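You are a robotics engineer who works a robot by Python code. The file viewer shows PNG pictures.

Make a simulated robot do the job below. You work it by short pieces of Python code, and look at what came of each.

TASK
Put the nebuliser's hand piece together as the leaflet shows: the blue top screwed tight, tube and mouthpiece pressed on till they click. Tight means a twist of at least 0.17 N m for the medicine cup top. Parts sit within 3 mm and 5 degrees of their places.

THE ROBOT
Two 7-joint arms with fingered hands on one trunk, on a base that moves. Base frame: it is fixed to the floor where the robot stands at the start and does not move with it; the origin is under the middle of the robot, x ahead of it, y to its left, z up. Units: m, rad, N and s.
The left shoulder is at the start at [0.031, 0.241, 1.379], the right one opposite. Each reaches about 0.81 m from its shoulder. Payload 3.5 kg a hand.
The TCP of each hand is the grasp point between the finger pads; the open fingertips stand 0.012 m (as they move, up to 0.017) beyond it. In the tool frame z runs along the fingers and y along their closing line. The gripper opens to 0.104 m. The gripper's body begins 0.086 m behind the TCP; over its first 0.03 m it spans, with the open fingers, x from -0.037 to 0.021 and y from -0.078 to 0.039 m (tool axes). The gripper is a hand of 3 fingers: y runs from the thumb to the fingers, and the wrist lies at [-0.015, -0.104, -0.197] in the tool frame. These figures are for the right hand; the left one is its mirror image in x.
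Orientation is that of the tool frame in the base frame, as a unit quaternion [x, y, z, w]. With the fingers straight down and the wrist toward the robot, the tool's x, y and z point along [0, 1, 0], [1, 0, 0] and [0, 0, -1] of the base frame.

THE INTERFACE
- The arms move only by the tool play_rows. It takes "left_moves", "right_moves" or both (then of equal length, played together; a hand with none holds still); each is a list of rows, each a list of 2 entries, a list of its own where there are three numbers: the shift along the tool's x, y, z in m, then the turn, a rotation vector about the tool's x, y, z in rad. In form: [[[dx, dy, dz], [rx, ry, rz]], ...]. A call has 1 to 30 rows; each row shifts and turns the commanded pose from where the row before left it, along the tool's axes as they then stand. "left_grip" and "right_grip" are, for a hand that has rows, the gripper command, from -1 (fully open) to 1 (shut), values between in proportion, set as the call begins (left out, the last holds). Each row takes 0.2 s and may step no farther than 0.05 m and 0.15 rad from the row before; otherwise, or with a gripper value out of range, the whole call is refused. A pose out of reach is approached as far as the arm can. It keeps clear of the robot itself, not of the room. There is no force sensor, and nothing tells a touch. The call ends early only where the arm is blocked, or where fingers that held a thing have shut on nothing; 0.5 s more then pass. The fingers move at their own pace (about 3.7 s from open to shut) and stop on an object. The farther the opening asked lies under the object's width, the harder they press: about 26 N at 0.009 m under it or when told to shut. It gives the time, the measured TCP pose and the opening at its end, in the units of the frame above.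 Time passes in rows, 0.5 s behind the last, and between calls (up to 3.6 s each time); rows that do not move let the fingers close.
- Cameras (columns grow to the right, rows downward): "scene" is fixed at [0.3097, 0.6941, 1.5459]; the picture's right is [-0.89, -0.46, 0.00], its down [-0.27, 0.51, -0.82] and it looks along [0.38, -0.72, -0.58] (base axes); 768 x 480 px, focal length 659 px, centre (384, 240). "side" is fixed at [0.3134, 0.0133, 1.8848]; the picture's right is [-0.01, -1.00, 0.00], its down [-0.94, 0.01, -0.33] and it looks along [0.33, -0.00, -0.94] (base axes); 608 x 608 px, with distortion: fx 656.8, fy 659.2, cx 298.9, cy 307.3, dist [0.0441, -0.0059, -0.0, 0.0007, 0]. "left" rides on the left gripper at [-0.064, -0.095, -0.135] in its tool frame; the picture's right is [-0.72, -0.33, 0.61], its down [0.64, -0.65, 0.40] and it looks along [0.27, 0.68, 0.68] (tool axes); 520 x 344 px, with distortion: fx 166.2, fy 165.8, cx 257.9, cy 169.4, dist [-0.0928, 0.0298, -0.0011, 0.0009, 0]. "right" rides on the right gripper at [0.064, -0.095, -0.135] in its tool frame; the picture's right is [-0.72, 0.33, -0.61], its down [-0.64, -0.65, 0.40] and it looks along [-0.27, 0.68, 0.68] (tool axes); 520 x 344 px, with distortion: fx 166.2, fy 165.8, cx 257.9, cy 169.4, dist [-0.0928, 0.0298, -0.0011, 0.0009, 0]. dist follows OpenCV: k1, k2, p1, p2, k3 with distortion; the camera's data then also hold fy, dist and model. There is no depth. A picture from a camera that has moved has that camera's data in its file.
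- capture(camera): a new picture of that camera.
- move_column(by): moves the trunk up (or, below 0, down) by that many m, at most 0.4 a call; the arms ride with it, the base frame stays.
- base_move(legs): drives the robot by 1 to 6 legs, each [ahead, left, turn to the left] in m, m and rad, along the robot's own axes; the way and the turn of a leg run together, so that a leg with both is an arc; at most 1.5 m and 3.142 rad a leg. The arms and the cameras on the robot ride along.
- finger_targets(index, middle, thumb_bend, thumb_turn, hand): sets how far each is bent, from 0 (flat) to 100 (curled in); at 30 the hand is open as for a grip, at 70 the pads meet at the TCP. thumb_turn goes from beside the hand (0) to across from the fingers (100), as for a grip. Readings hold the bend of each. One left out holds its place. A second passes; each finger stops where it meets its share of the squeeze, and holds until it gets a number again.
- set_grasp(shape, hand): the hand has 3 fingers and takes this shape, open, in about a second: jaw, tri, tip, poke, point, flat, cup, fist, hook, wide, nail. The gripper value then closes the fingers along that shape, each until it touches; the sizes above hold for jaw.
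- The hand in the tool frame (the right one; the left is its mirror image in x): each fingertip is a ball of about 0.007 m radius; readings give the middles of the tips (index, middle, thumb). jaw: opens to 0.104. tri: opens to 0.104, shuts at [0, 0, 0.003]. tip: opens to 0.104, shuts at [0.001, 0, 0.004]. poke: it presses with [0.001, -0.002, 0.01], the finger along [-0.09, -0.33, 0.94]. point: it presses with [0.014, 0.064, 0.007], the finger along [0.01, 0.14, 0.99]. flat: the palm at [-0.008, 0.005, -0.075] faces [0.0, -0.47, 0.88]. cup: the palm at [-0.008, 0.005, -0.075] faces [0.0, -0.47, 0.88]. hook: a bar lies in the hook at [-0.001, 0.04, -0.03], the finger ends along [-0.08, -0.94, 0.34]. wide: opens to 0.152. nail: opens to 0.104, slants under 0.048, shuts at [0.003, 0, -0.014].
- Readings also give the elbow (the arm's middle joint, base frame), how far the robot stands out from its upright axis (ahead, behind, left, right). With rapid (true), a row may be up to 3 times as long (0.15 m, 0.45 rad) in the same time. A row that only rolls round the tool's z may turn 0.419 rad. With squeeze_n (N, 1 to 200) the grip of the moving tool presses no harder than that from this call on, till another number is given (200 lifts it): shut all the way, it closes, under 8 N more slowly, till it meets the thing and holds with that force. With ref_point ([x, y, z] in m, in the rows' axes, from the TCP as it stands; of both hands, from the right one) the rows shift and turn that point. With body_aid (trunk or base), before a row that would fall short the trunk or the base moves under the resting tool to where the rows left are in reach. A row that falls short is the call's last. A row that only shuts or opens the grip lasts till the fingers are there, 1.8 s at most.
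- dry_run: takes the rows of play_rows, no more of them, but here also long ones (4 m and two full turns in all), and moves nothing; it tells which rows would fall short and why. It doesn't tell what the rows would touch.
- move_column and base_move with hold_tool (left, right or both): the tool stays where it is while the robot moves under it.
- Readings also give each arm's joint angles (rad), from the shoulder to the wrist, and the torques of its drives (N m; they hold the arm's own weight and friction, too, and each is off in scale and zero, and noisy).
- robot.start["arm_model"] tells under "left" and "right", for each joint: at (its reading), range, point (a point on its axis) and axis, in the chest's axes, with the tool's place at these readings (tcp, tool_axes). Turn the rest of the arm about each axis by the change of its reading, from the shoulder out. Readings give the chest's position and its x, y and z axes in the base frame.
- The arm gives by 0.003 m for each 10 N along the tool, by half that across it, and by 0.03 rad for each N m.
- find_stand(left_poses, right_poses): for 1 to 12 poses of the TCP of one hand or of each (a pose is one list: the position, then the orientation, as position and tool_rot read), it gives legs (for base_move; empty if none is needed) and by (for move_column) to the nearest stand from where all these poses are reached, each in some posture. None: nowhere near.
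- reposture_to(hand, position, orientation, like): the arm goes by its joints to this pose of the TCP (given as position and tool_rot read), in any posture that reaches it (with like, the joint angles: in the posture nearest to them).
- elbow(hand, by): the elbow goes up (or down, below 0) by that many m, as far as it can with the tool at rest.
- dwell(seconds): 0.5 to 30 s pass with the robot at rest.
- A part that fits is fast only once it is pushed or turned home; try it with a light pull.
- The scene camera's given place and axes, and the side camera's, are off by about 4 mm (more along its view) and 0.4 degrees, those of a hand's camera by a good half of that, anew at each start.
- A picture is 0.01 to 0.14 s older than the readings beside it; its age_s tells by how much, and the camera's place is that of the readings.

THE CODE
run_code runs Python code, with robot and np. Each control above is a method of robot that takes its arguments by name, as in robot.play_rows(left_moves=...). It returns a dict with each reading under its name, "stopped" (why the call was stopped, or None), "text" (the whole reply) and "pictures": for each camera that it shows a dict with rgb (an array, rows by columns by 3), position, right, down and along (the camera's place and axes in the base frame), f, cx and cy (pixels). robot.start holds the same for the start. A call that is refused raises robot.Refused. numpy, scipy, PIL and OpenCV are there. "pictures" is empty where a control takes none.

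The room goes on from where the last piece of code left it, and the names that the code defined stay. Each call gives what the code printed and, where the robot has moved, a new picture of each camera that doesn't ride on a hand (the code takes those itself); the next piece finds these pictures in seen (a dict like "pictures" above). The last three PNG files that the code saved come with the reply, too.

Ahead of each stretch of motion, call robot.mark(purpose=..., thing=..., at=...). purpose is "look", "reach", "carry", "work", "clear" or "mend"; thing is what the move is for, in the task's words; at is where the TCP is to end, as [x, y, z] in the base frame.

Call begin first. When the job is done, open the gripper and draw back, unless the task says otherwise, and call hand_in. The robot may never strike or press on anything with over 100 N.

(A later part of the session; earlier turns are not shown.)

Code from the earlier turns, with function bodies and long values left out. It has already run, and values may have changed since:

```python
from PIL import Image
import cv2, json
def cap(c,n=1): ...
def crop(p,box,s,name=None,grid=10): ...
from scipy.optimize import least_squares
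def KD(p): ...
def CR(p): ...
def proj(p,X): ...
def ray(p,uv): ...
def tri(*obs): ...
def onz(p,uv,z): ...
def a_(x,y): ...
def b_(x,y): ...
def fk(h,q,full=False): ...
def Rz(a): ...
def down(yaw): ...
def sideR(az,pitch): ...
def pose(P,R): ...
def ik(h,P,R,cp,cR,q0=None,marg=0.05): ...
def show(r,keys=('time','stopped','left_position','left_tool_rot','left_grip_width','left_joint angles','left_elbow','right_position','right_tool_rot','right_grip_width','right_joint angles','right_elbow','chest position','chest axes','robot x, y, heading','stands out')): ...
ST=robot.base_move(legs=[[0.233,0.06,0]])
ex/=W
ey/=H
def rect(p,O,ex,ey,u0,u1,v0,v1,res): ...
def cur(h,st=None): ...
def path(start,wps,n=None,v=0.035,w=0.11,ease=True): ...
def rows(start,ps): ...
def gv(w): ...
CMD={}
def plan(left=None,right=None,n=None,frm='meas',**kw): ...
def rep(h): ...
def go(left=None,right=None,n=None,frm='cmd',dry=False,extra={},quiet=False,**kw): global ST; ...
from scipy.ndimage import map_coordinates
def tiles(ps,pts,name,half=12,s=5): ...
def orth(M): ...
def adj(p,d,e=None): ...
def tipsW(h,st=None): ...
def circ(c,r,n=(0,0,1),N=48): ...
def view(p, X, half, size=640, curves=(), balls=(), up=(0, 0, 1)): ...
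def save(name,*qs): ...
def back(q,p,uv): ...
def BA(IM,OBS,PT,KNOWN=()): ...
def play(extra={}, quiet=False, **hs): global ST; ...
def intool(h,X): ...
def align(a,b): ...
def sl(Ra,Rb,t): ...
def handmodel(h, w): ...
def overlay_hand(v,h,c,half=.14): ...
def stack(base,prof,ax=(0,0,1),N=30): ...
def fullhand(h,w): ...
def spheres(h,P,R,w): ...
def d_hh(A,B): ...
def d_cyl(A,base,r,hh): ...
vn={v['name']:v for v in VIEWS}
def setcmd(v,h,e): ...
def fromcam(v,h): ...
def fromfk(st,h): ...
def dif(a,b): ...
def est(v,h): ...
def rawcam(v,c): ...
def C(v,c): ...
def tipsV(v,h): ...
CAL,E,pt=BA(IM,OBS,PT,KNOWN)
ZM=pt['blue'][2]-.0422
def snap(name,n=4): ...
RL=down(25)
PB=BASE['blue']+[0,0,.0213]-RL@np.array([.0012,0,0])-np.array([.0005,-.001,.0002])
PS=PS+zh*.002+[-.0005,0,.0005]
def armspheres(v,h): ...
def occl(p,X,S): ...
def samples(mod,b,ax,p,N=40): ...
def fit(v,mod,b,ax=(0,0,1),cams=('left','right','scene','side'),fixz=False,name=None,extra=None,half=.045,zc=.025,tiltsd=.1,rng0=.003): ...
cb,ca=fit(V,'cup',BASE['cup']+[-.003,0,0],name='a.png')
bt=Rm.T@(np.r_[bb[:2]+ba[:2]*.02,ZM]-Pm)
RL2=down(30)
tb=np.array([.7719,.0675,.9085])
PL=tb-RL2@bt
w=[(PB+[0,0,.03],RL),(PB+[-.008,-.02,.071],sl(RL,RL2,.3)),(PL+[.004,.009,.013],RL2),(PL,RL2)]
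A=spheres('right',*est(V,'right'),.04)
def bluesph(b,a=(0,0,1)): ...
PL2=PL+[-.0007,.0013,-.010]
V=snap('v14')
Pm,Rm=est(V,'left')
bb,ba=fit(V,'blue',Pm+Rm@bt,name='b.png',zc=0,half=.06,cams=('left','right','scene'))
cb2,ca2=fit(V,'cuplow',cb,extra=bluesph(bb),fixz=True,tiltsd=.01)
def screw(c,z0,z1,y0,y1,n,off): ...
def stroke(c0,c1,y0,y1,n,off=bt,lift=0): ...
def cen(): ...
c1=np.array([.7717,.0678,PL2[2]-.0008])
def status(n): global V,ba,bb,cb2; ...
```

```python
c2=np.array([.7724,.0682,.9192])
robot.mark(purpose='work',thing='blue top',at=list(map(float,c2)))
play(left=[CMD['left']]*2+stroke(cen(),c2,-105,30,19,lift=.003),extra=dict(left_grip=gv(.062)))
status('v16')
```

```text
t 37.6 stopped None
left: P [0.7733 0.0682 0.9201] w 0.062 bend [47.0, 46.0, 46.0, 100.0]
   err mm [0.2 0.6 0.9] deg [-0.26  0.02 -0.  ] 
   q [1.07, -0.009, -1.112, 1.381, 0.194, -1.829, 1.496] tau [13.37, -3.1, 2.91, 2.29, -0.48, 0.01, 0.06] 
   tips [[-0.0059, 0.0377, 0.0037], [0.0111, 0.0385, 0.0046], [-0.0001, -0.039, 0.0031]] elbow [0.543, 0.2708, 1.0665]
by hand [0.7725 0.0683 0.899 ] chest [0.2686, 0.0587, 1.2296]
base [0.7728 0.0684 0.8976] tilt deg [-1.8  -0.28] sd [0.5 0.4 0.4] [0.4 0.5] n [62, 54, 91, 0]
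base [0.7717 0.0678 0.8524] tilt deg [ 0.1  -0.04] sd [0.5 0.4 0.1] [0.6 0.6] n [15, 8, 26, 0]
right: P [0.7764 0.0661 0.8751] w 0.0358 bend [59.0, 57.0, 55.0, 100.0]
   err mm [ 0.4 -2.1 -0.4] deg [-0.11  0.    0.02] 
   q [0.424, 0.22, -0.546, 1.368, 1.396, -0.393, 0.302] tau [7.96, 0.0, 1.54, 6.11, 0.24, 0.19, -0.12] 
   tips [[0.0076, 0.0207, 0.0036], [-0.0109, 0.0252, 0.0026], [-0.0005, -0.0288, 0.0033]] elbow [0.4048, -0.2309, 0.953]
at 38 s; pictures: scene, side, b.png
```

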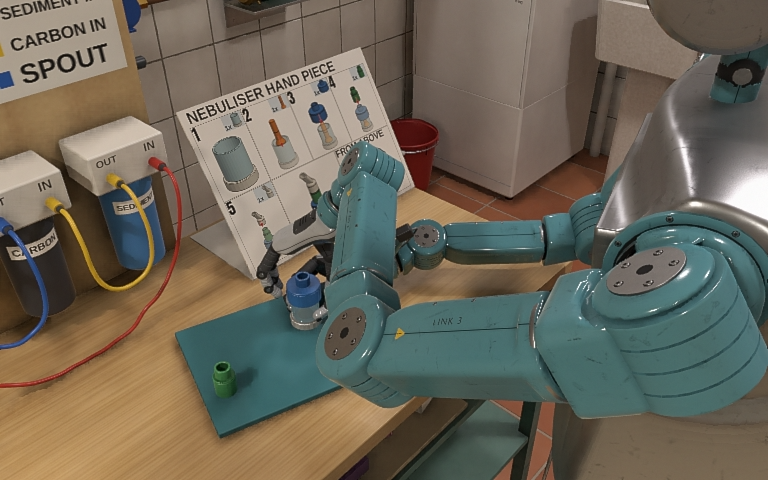

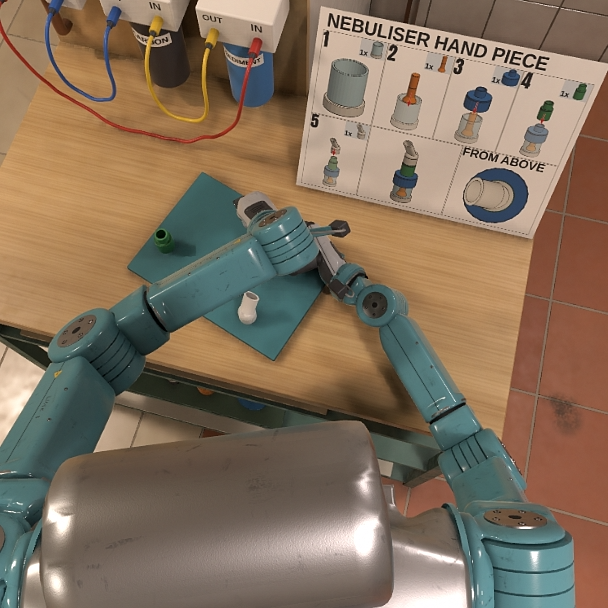

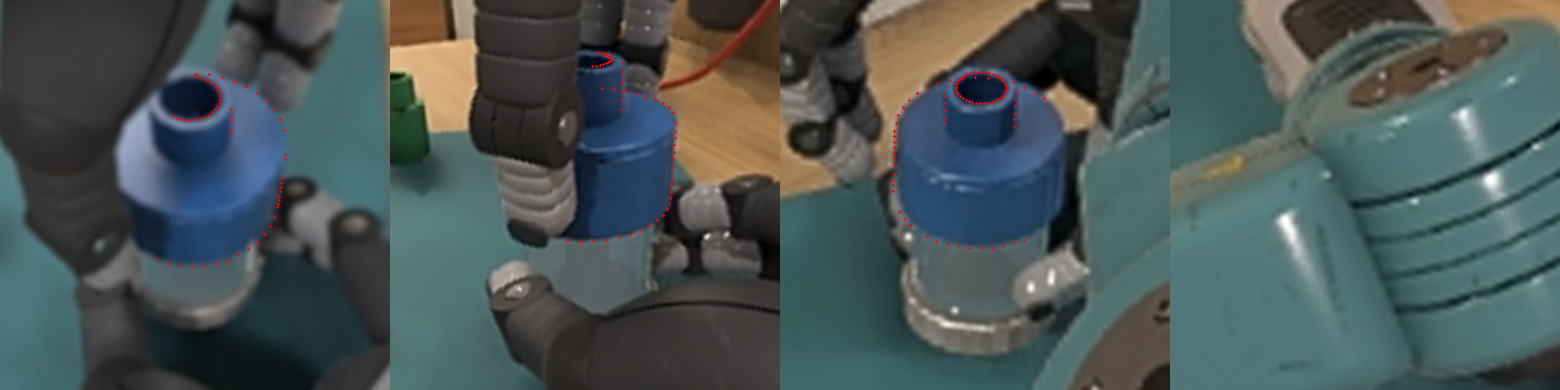

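```python
play(left=[CMD['left']],extra=dict(left_grip=1,squeeze_n=10))
c3=np.array([.7720,.0679,c2[2]-.0015])
robot.mark(purpose='work',thing='blue top',at=list(map(float,c3)))
play(left=stroke(cen(),c3,30,-45,11))
status('v17')
```

```text
t 39.1 stopped None
left: P [0.7735 0.0685 0.9198] w 0.0436 bend [54.0, 54.0, 52.0, 100.0]
   err mm [0.4 0.9 0.6] deg [-0.16 -0.04 -0.26] 
   q [1.07, -0.007, -1.114, 1.381, 0.194, -1.827, 1.494] tau [13.2, -3.08, 2.89, 2.79, -0.39, 0.14, 0.05] 
   tips [[-0.0059, 0.028, 0.0045], [0.0108, 0.0269, 0.0032], [-0.0011, -0.0304, 0.0032]] elbow [0.543, 0.2708, 1.0665]
t 42.3 stopped None
left: P [0.7724 0.066  0.9189] w 0.0424 bend [54.0, 54.0, 53.0, 100.0]
   err mm [ 0.8 -1.   1.2] deg [0.06 0.15 0.28] 
   q [1.138, 0.344, -1.161, 1.527, 0.878, -1.11, 0.281] tau [12.69, -0.69, 3.72, 2.52, 0.16, 0.6, 0.08] 
   tips [[-0.0059, 0.028, 0.0045], [0.0108, 0.0269, 0.0032], [-0.0011, -0.0304, 0.0032]] elbow [0.5468, 0.3783, 1.0856]
by hand [0.7726 0.0671 0.8979] chest [0.2686, 0.0589, 1.2293]
base [0.7725 0.068  0.8962] tilt deg [-1.51 -0.59] sd [0.4 0.4 0.5] [0.4 0.4] n [62, 100, 0, 63]
base [0.773  0.0679 0.8524] tilt deg [-0.03 -0.04] sd [0.7 0.5 0.1] [0.6 0.6] n [12, 9, 0, 11]
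right: P [0.7762 0.0662 0.8754] w 0.036 bend [60.0, 58.0, 55.0, 100.0]
   err mm [ 0.2 -2.  -0.1] deg [-0.11  0.    0.02] 
   q [0.422, 0.222, -0.546, 1.372, 1.393, -0.393, 0.304] tau [7.41, 0.56, 1.73, 5.77, 0.11, 0.29, -0.1] 
   tips [[0.0051, 0.0198, 0.0036], [-0.011, 0.0244, 0.0029], [-0.0005, -0.0288, 0.0033]] elbow [0.4038, -0.2362, 0.9522]
at 42 s; pictures: scene, side, b.png
```

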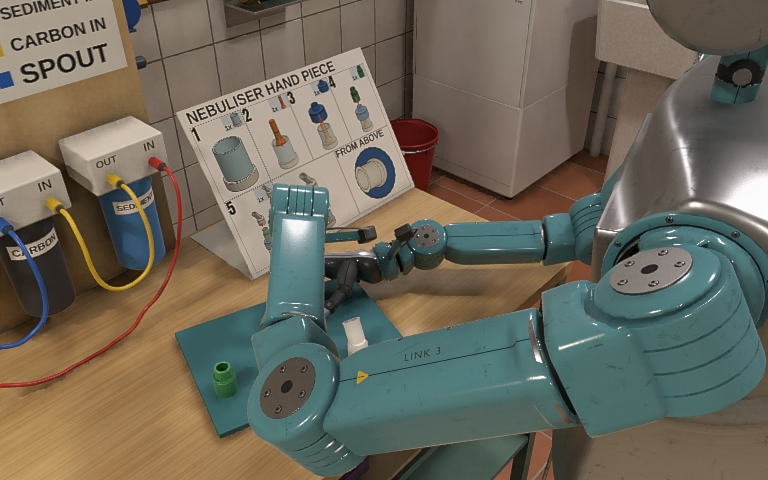

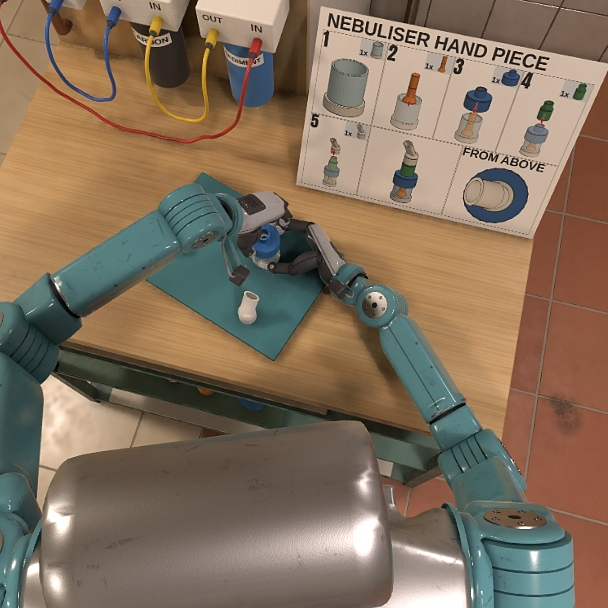

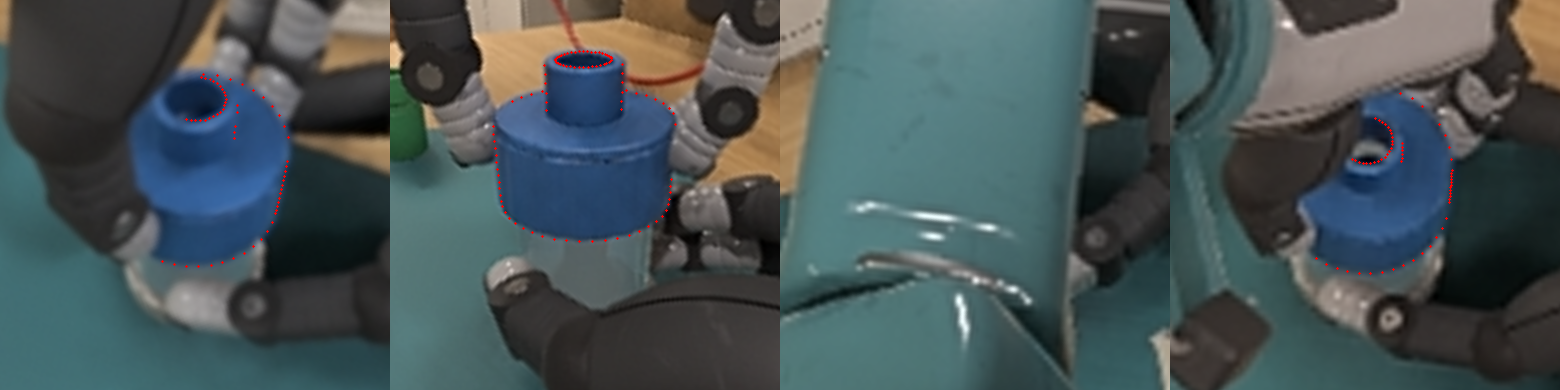

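```python
c4=c3+[0,0,-.001]
robot.mark(purpose='work',thing='blue top',at=list(map(float,c4)))
play(left=stroke(cen(),c4,-45,-105,9))
status('v18')
def cmpR(names,name='a.png',box=(195,150,285,240),s=5):
    Image.fromarray(np.hstack([crop(vn[n]['right'],box,s) for n in names])).save(name)
cmpR(['v15','v17','v18'])
```

```text
t 44.5 stopped None
left: P [0.7715 0.0678 0.9191] w 0.0424 bend [54.0, 55.0, 53.0, 100.0]
   err mm [ 0.5 -0.   2.4] deg [-0.21  0.14 -0.17] 
   q [1.281, 0.112, -1.086, 0.841, 1.604, -1.388, -1.262] tau [14.9, -1.52, 2.67, 2.1, 0.71, -0.28, 0.02] 
   tips [[-0.0059, 0.028, 0.0045], [0.0108, 0.0269, 0.0032], [-0.0011, -0.0304, 0.0032]] elbow [0.5732, 0.3074, 1.1219]
by hand [0.7721 0.0675 0.8979] chest [0.2685, 0.0591, 1.2293]
base [0.7724 0.0677 0.8953] tilt deg [0.29 0.32] sd [0.4 0.4 0.5] [0.4 0.4] n [61, 65, 0, 63]
base [0.7733 0.0687 0.8524] tilt deg [0.04 0.01] sd [0.5 0.4 0.1] [0.6 0.6] n [22, 8, 0, 12]
right: P [0.7762 0.0662 0.8753] w 0.036 bend [60.0, 58.0, 55.0, 100.0]
   err mm [ 0.2 -2.  -0.2] deg [-0.11  0.    0.02] 
   q [0.422, 0.222, -0.546, 1.37, 1.393, -0.393, 0.304] tau [7.65, 0.34, 1.51, 5.86, 0.11, 0.18, -0.05] 
   tips [[0.0051, 0.0212, 0.0039], [-0.011, 0.0244, 0.0029], [-0.0005, -0.0288, 0.0033]] elbow [0.4038, -0.2362, 0.9522]
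at 44 s; pictures: scene, side, b.png, a.png
```

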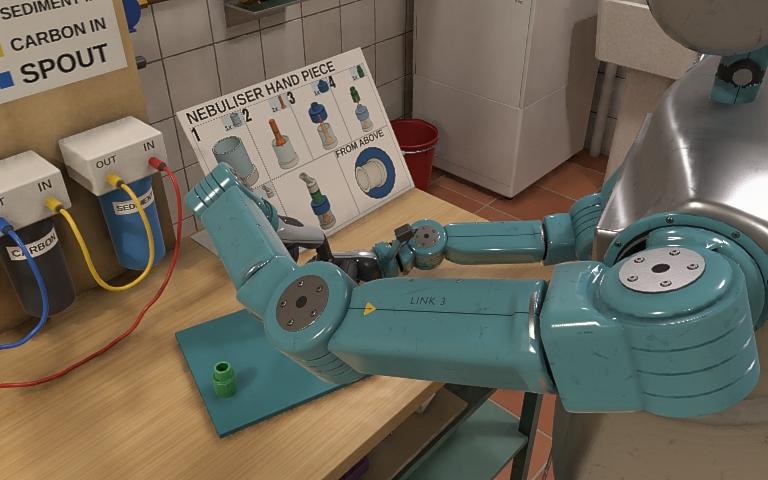

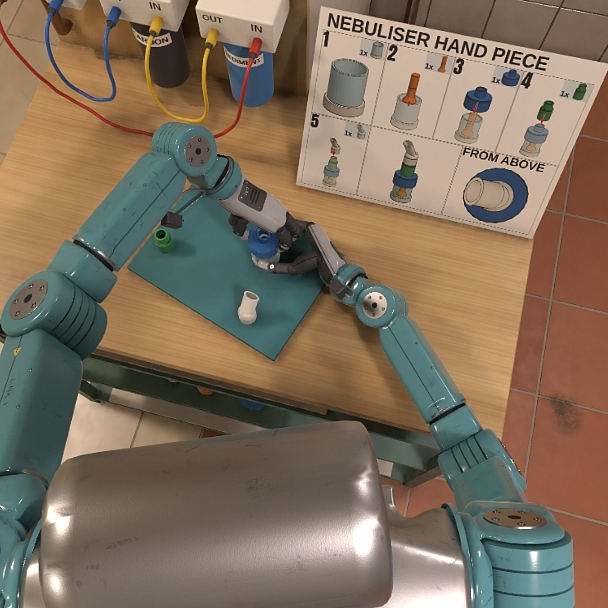

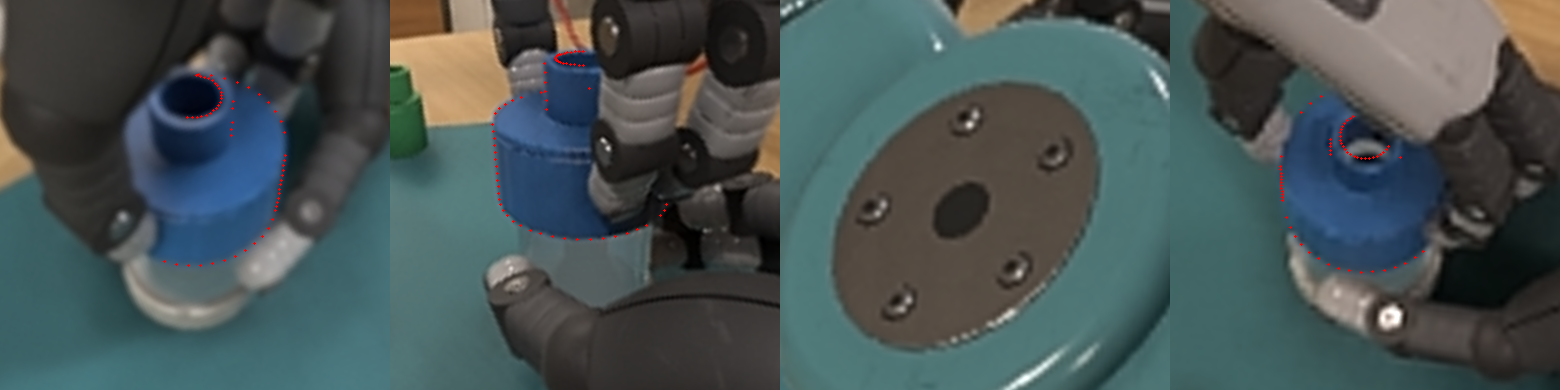

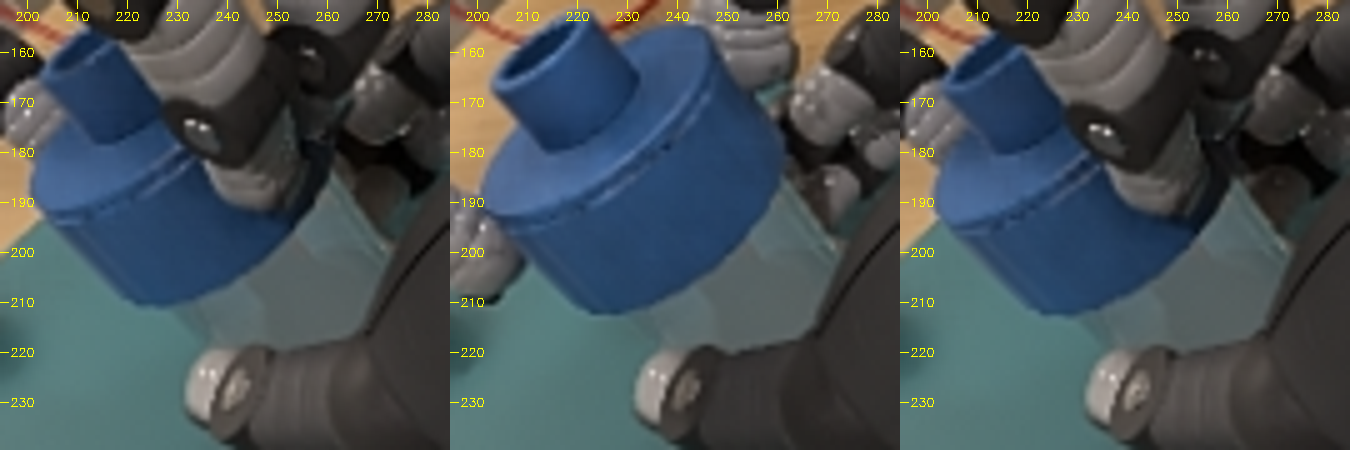

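```python
c5=np.array([.7722,.0678,.9175])
robot.mark(purpose='work',thing='blue top',at=list(map(float,c5)))
play(left=[CMD['left']]+stroke(cen(),c5,-105,30,19,lift=.003),extra=dict(left_grip=gv(.062)))
status('v19')
assert not ST['stopped']
play(left=[CMD['left']],extra=dict(left_grip=1,squeeze_n=10))
c6=np.array([.7720,.0679,c5[2]-.001])
play(left=stroke(cen(),c6,30,-45,11))
status('v20')
cmpR(['v17','v19','v20'])
```

```text
t 49.8 stopped None
left: P [0.7725 0.0667 0.9193] w 0.0611 bend [46.0, 46.0, 47.0, 100.0]
   err mm [-0.4 -0.5  1.8] deg [ 0.04 -0.16 -0.  ] 
   q [1.093, -0.002, -1.152, 1.375, 0.227, -1.824, 1.529] tau [13.12, -3.06, 3.17, 1.98, -0.45, 0.07, 0.0] 
   tips [[-0.0058, 0.0384, 0.0044], [0.0108, 0.0375, 0.0033], [0.0003, -0.0391, 0.0037]] elbow [0.5462, 0.2701, 1.0713]
by hand [0.7719 0.0673 0.8979] chest [0.2684, 0.0591, 1.2297]
base [0.7732 0.0688 0.8965] tilt deg [-1.6  -0.39] sd [0.5 0.4 0.4] [0.4 0.5] n [64, 46, 92, 0]
base [0.771  0.0678 0.8523] tilt deg [ 0.08 -0.08] sd [0.5 0.4 0.1] [0.6 0.6] n [14, 7, 22, 0]
right: P [0.7753 0.0677 0.8769] w 0.0356 bend [59.0, 57.0, 55.0, 100.0]
   err mm [-0.7 -0.5  1.4] deg [-0.11  0.    0.02] 
   q [0.424, 0.222, -0.546, 1.368, 1.398, -0.393, 0.3] tau [7.31, 0.41, 1.4, 5.45, 0.11, 0.03, -0.1] 
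   tips [[0.0051, 0.0212, 0.0039], [-0.011, 0.0244, 0.0029], [-0.0005, -0.0288, 0.0033]] elbow [0.404, -0.2317, 0.9494]
t 51.3 stopped None
left: P [0.7727 0.0667 0.9192] w 0.0433 bend [53.0, 53.0, 53.0, 100.0]
   err mm [-0.2 -0.5  1.7] deg [ 0.  0. -0.] 
   q [1.093, -0.002, -1.15, 1.374, 0.229, -1.822, 1.527] tau [12.84, -3.36, 2.84, 2.61, -0.25, 0.04, 0.06] 
   tips [[-0.0054, 0.0293, 0.0045], [0.0114, 0.0285, 0.0039], [0.0007, -0.0297, 0.0022]] elbow [0.5462, 0.2701, 1.0713]
t 53.8 stopped None
left: P [0.7716 0.0652 0.9181] w 0.0421 bend [53.0, 53.0, 54.0, 100.0]
   err mm [ 0.  -1.8  1.6] deg [-0.09  0.21  0.03] 
   q [1.164, 0.354, -1.199, 1.525, 0.902, -1.084, 0.293] tau [13.66, -0.55, 4.18, 2.07, 0.18, 0.93, 0.03] 
   tips [[-0.0058, 0.0285, 0.0038], [0.0125, 0.0276, 0.0038], [0.0007, -0.0297, 0.0022]] elbow [0.5509, 0.3797, 1.0903]
by hand [0.7723 0.0665 0.8968] chest [0.2691, 0.0595, 1.2285]
base [0.7726 0.068  0.8962] tilt deg [-1.65 -0.95] sd [0.4 0.4 0.5] [0.4 0.4] n [60, 100, 0, 60]
base [0.7731 0.0679 0.8523] tilt deg [-0.07  0.1 ] sd [0.6 0.4 0.1] [0.6 0.6] n [13, 8, 0, 11]
right: P [0.7754 0.0674 0.8768] w 0.0352 bend [59.0, 57.0, 55.0, 100.0]
   err mm [-0.6 -0.8  1.3] deg [-0.11  0.    0.02] 
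   q [0.424, 0.223, -0.546, 1.375, 1.384, -0.393, 0.318] tau [7.08, 0.33, 1.31, 5.5, 0.03, 0.03, -0.11] 
   tips [[0.0051, 0.0212, 0.0039], [-0.011, 0.0244, 0.0029], [-0.0005, -0.0288, 0.0033]] elbow [0.4031, -0.2356, 0.9516]
at 54 s; pictures: scene, side, b.png, a.png
```

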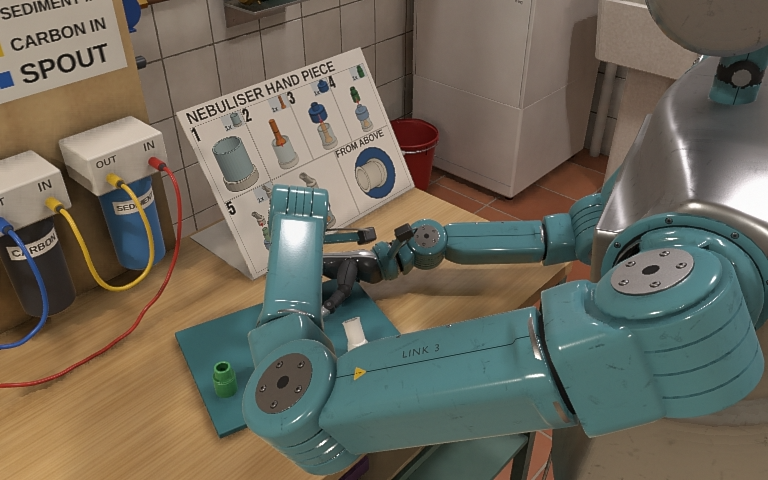

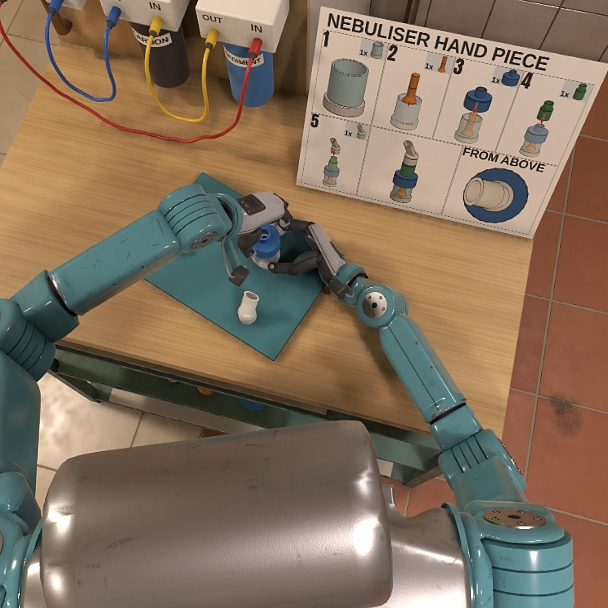

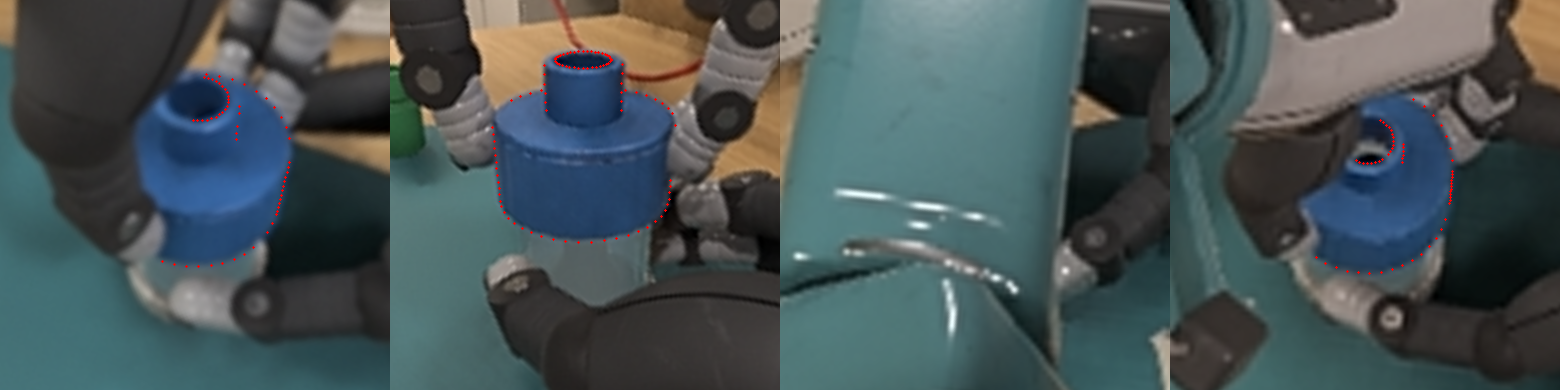

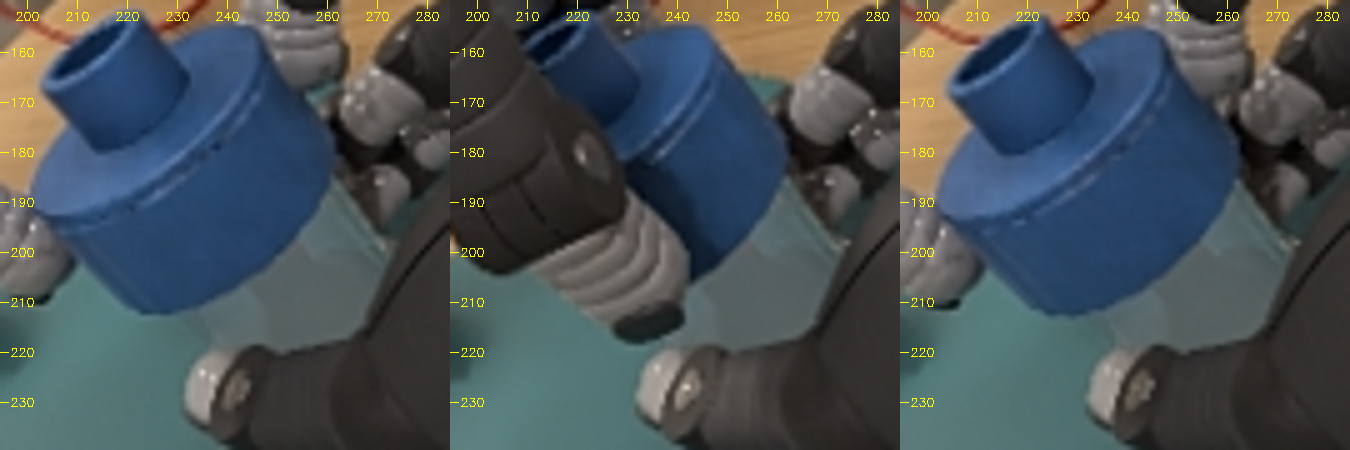

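```python
def gray(p): return cv2.GaussianBlur(p['rgb'].astype(np.float32),(0,0),.7)
def reg(pa,pb,mask):
    A,B=gray(pa),gray(pb);ys,xs=np.nonzero(mask);a=A[ys,xs]
    def f(x):
        b=np.stack([map_coordinates(B[...,k],[ys+x[1],xs+x[0]],order=1) for k in range(3)],1);return (b*(1+x[2])+x[3]*10-a).ravel()
    return least_squares(f,[.01,.01,0,0],loss='cauchy',f_scale=4,diff_step=None,x_scale=[1,1,.1,1],jac='3-point').x[:2]
def box(*bs):
    m=np.zeros((344,520),bool)
    for b in bs: m[b[1]:b[3],b[0]:b[2]]=1
    return m
crop(V['right'],(0,0,520,344),2.5,'b.png',50)
p=C(V,'right');dz=(proj(p,bb-[0,0,.001])-proj(p,bb))[0];print('px per mm down',dz)
ref=vn['v19']['right']
def rotdiff(pa,pb,pc):
    ga,gb=[cv2.cvtColor(x['rgb'],cv2.COLOR_RGB2GRAY) for x in(pa,pb)]
    gb=np.clip(gb*(ga[0:100,290:500].mean()/gb[0:100,290:500].mean()),0,255).astype(np.uint8)
    k=cv2.goodFeaturesToTrack(ga,150,.02,5,mask=box((285,5,510,125),(0,175,90,330),(135,270,200,340),(150,195,190,235)).astype(np.uint8))
    k2,s,e=cv2.calcOpticalFlowPyrLK(ga,gb,k,None,winSize=(11,11),maxLevel=1,criteria=(3,50,1e-3));k=k[:,0];k2=k2[:,0]
    n=np.cross(ex,ey);X=[]
    for u in k:
        d=ray(pc,u)
        if u[0]>280: t=((pt['LA']-pc['position'])@n)/(d@n)
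        elif u[0]<100: t=1.8
        else: t=(.88-pc['position'][2])/d[2]
        X.append(pc['position']+t*d)
    X=np.array(X);f=lambda x:(proj(adj(pc,np.zeros(6),x*.001),X)-k2).ravel()
    x=least_squares(f,np.zeros(6),loss='cauchy',f_scale=.08).x
    return x[:3]+np.cross(x[3:],PS-pc['position']),np.degrees(x[3:]*.001)
for n in ['v13','v14','v15','v16','v17','v18','v20']:
    d=reg(ref,vn[n]['right'],box((252,190,260,200)))
    print(n,'cap',(d@dz/(dz@dz)).round(2),'hand',*[a.round(2) for a in rotdiff(ref,vn[n]['right'],C(vn['v19'],'right'))],vn[n]['st']['right_joint torques'])
for n in ['v15','v17','v18']:
    d=reg(vn['v20']['right'],vn[n]['right'],box((214,203,240,215)));print(n,d,d@dz/(dz@dz))
```

```text
px per mm down [0.5767 0.6779]
v13 cap -1.57 hand [-0.05 -0.16 -0.09] [-0.01  0.04  0.  ] [7.33, -0.3, 1.5, 5.37, 0.07, 0.1, -0.09]
v14 cap -5.41 hand [-0.2  -0.13 -0.09] [-0.03  0.01  0.02] [7.51, -0.14, 1.62, 5.35, 0.2, 0.15, -0.11]
v15 cap -1.14 hand [ 0.16 -0.65  0.13] [ 0.03  0.04 -0.08] [6.89, 0.0, 1.0, 4.74, -0.01, -0.1, -0.16]
v16 cap -1.6 hand [ 0.15 -0.27 -0.42] [ 0.02  0.07 -0.  ] [7.96, 0.0, 1.54, 6.11, 0.24, 0.19, -0.12]
v17 cap -0.04 hand [-0.05 -0.03 -0.14] [ 0.02 -0.01 -0.06] [7.41, 0.56, 1.73, 5.77, 0.11, 0.29, -0.1]
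v18 cap 0.27 hand [-0.09 -0.13 -0.16] [ 0.    0.01 -0.07] [7.65, 0.34, 1.51, 5.86, 0.11, 0.18, -0.05]
v20 cap 1.08 hand [ 0.08 -0.36 -0.05] [ 0.01  0.05 -0.08] [7.08, 0.33, 1.31, 5.5, 0.03, 0.03, -0.11]
v15 [-1.5189 -2.    ] -2.8172471026983947
v17 [-1.1595 -0.3668] -1.1580606628069983
v18 [-0.6161 -0.2747] -0.6835720735892215
at 54 s; pictures: b.png
```

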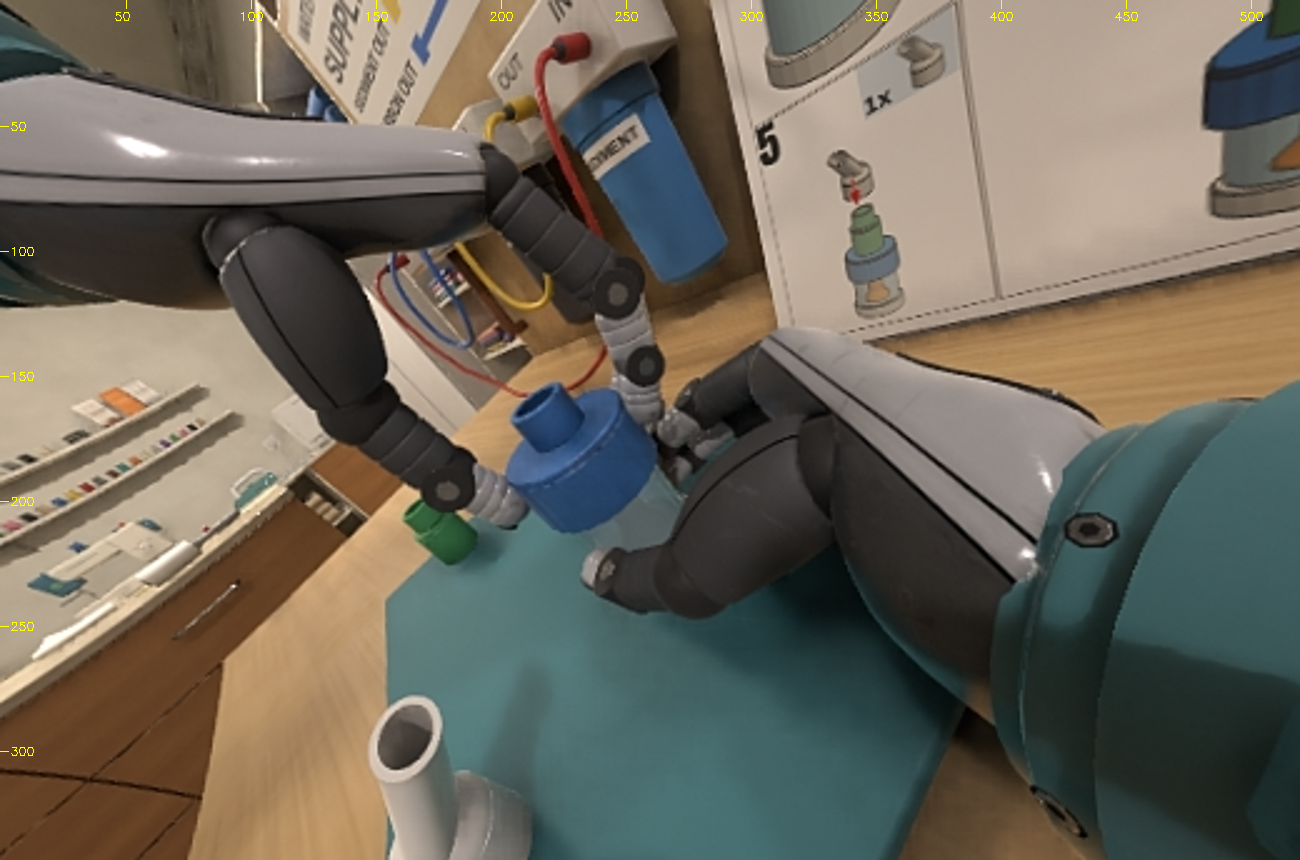

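```python
c7=c6+[0,0,-.0001]
robot.mark(purpose='work',thing='blue top',at=list(map(float,c7)))
play(left=stroke(cen(),c7,-45,-105,9))
status('v21')
def give(n,refn='v19'):
    d=reg(vn['v20']['right'],vn[n]['right'],box((214,203,240,215)))
    print(n,'cap down vs v20',(d@dz/(dz@dz)).round(2),'hand',*[a.round(2) for a in rotdiff(vn[refn]['right'],vn[n]['right'],C(vn[refn],'right'))])
give('v21');cmpR(['v15','v18','v21'])
```

```text
t 56.2 stopped None
left: P [0.7711 0.0676 0.9182] w 0.0432 bend [54.0, 54.0, 54.0, 100.0]
   err mm [ 0.1 -0.2  1.8] deg [-0.11  0.01 -0.17] 
   q [1.295, 0.117, -1.127, 0.834, 1.642, -1.367, -1.267] tau [15.07, -2.16, 3.19, 2.81, 1.04, 0.42, 0.09] 
   tips [[-0.0058, 0.0285, 0.0038], [0.0113, 0.0276, 0.0043], [0.0, -0.0317, 0.0026]] elbow [0.5725, 0.3101, 1.1242]
by hand [0.7722 0.0675 0.8966] chest [0.2684, 0.0592, 1.2287]
base [0.7727 0.0672 0.8948] tilt deg [0.97 0.03] sd [0.4 0.4 0.5] [0.5 0.5] n [58, 64, 0, 58]
base [0.7734 0.0681 0.8523] tilt deg [-0.02  0.05] sd [0.5 0.4 0.1] [0.6 0.6] n [22, 8, 0, 10]
right: P [0.7762 0.0666 0.8752] w 0.0356 bend [59.0, 57.0, 55.0, 100.0]
   err mm [ 0.2 -1.6 -0.3] deg [-0.11  0.    0.02] 
   q [0.424, 0.223, -0.546, 1.372, 1.391, -0.393, 0.309] tau [7.23, -0.57, 0.79, 6.07, 0.18, -0.05, -0.11] 
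   tips [[0.0051, 0.0212, 0.0039], [-0.011, 0.0244, 0.0029], [-0.0005, -0.0288, 0.0033]] elbow [0.4023, -0.2356, 0.9518]
v21 cap down vs v20 -0.35 hand [ 0.19 -0.91 -0.2 ] [ 0.    0.05 -0.06]
at 56 s; pictures: scene, side, b.png, a.png
```

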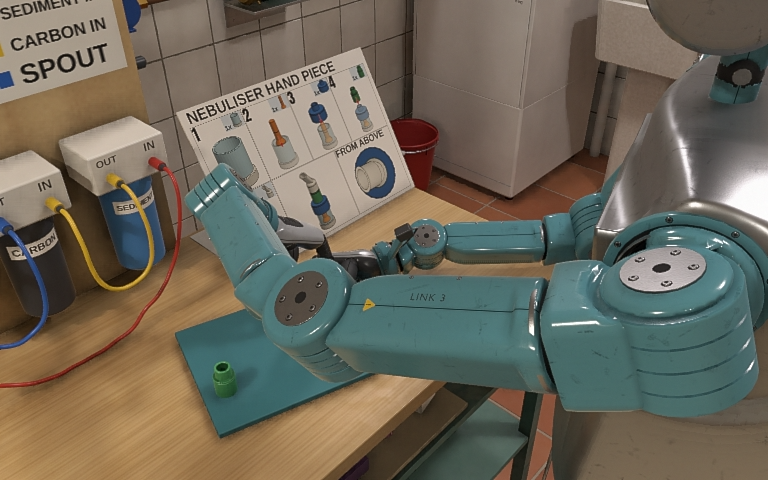

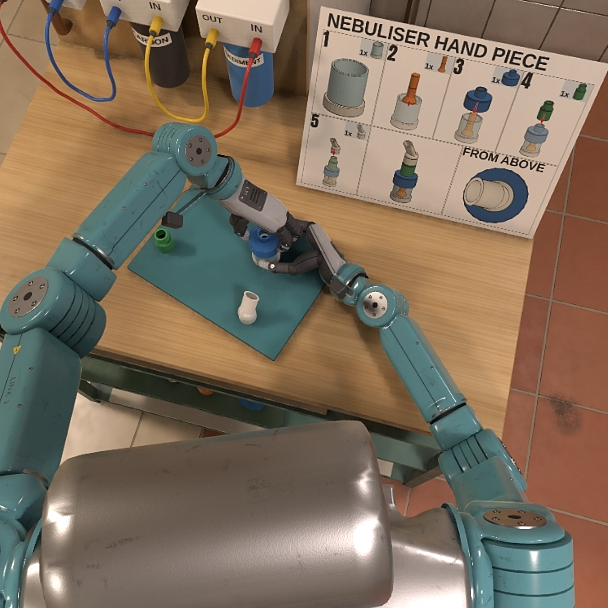

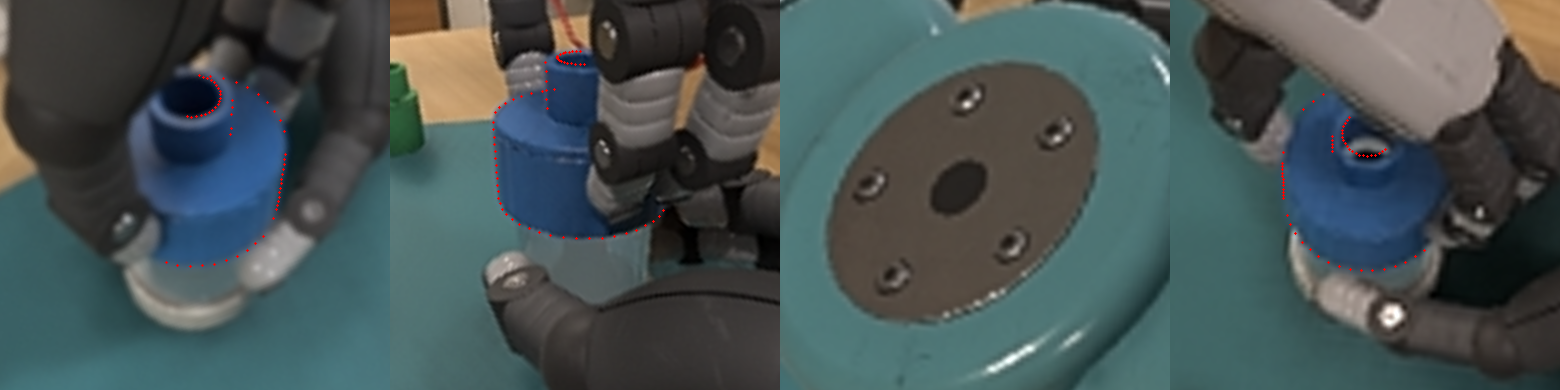

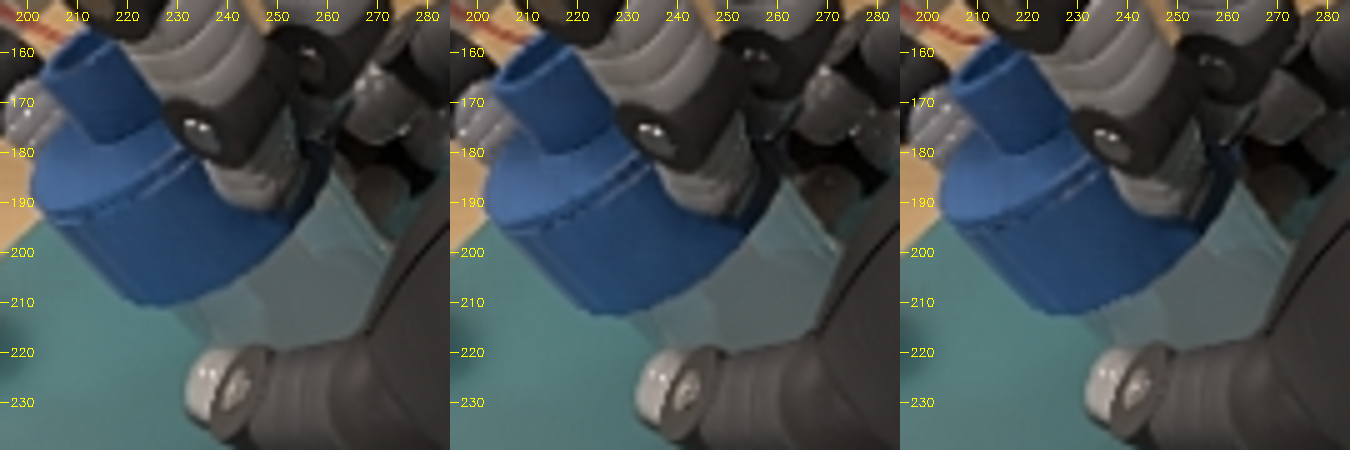

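```python
def unwrap(v,c,b,r,z0,z1,span=60,az0=None,res=.0002):
    p=C(v,c);e=p['position']-b;a0=np.degrees(np.arctan2(e[1],e[0])) if az0 is None else az0
    A,Z=np.meshgrid(np.radians(a0+np.linspace(-span,span,720)),np.arange(z1,z0,-res))
    X=np.c_[b[0]+r*np.cos(A).ravel(),b[1]+r*np.sin(A).ravel(),b[2]+Z.ravel()];uv=proj(p,X).astype(np.float32)
    return cv2.remap(p['rgb'],uv[:,0].reshape(A.shape),uv[:,1].reshape(A.shape),cv2.INTER_CUBIC)
def enh(a,k=4):
    a=a.astype(np.float32);return np.clip(a+k*(a-cv2.GaussianBlur(a,(0,0),sigmaX=20,sigmaY=.1)),0,255).astype(np.uint8)
cbase=np.array([.7722,.0677,.8522])
a=np.vstack([enh(unwrap(vn[n],'scene',cbase,.024,-.002,.016),2) for n in('v13','v14','v16','v19')]+[enh(unwrap(vn[n],'left',cbase,.024,-.002,.016),2) for n in('v17','v20','v15','v18','v21')])
b=np.vstack([enh(unwrap(vn[n],'left',np.array([.7726,.0678,z]),.0255,.008,.026),6) for n,z in(('v14',.9015),('v15',.898),('v16',.8976),('v17',.8962),('v18',.8953),('v19',.896),('v20',.896),('v21',.895),('v21',.895))])
m=min(len(a),len(b));Image.fromarray(np.hstack([a[:m],b[:m]])).save('a.png')
Image.fromarray(np.vstack([np.hstack([crop(vn[n]['scene'],(282,295,326,335),8) for n in('v13','v14','v16','v19')]),np.hstack([crop(vn[n]['right'],(232,185,276,225),8) for n in('v15','v17','v18','v21')])])).save('b.png')
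for n in ['v13','v14','v15','v16','v17','v18','v19','v20','v21']: print(n,vn[n]['st']['left_joint torques'],vn[n]['st']['right_joint torques'])
print(ST['text'])
```

```text
v13 [12.54, -3.48, 2.77, 2.56, -0.5, 0.24, 0.05] [7.33, -0.3, 1.5, 5.37, 0.07, 0.1, -0.09]
v14 [10.89, -2.52, 2.26, 2.34, -0.06, 0.05, 0.02] [7.51, -0.14, 1.62, 5.35, 0.2, 0.15, -0.11]
v15 [16.2, -1.76, 3.3, 3.14, 1.12, 0.25, 0.09] [6.89, 0.0, 1.0, 4.74, -0.01, -0.1, -0.16]
v16 [13.37, -3.1, 2.91, 2.29, -0.48, 0.01, 0.06] [7.96, 0.0, 1.54, 6.11, 0.24, 0.19, -0.12]
v17 [12.69, -0.69, 3.72, 2.52, 0.16, 0.6, 0.08] [7.41, 0.56, 1.73, 5.77, 0.11, 0.29, -0.1]
v18 [14.9, -1.52, 2.67, 2.1, 0.71, -0.28, 0.02] [7.65, 0.34, 1.51, 5.86, 0.11, 0.18, -0.05]
v19 [13.12, -3.06, 3.17, 1.98, -0.45, 0.07, 0.0] [7.31, 0.41, 1.4, 5.45, 0.11, 0.03, -0.1]
v20 [13.66, -0.55, 4.18, 2.07, 0.18, 0.93, 0.03] [7.08, 0.33, 1.31, 5.5, 0.03, 0.03, -0.11]
v21 [15.07, -2.16, 3.19, 2.81, 1.04, 0.42, 0.09] [7.23, -0.57, 0.79, 6.07, 0.18, -0.05, -0.11]
time: 56.2
left_position: [0.7711, 0.0676, 0.9182]
left_tool_rot: [0.991, -0.132, 0.0, 0.001]
left_grip_width: 0.0432
left_shape: jaw
left_bend: [54.0, 54.0, 54.0, 100.0]
left_fingertips: [[-0.0058, 0.0285, 0.0038], [0.0113, 0.0276, 0.0043], [0.0, -0.0317, 0.0026]]
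left_joint angles: [1.295, 0.117, -1.127, 0.834, 1.642, -1.367, -1.267]
left_joint torques: [15.07, -2.16, 3.19, 2.81, 1.04, 0.42, 0.09]
left_elbow: [0.5725, 0.3101, 1.1242]
right_position: [0.7762, 0.0666, 0.8752]
right_tool_rot: [0.589, 0.54, 0.443, -0.406]
right_grip_width: 0.0356
right_shape: jaw
right_bend: [59.0, 57.0, 55.0, 100.0]
right_fingertips: [[0.0051, 0.0212, 0.0039], [-0.011, 0.0244, 0.0029], [-0.0005, -0.0288, 0.0033]]
right_joint angles: [0.424, 0.223, -0.546, 1.372, 1.391, -0.393, 0.309]
right_joint torques: [7.23, -0.57, 0.79, 6.07, 0.18, -0.05, -0.11]
right_elbow: [0.4023, -0.2356, 0.9518]
left joints allow a turn about the tool's z of: [0.175, -3.316]
trunk travel left (down, up): [-0.323, 0.431]
robot x, y, heading: [0.2308, 0.0567, -0.003]
stands out: [0.637, 0.24, 0.327, 0.364]
chest position: [0.2684, 0.0592, 1.2287]
chest axes: [[0.994, -0.001, -0.1093], [0.001, 1.0, 0.0], [0.1093, -0.0001, 0.994]]
at 56 s; pictures: a.png, b.png
```

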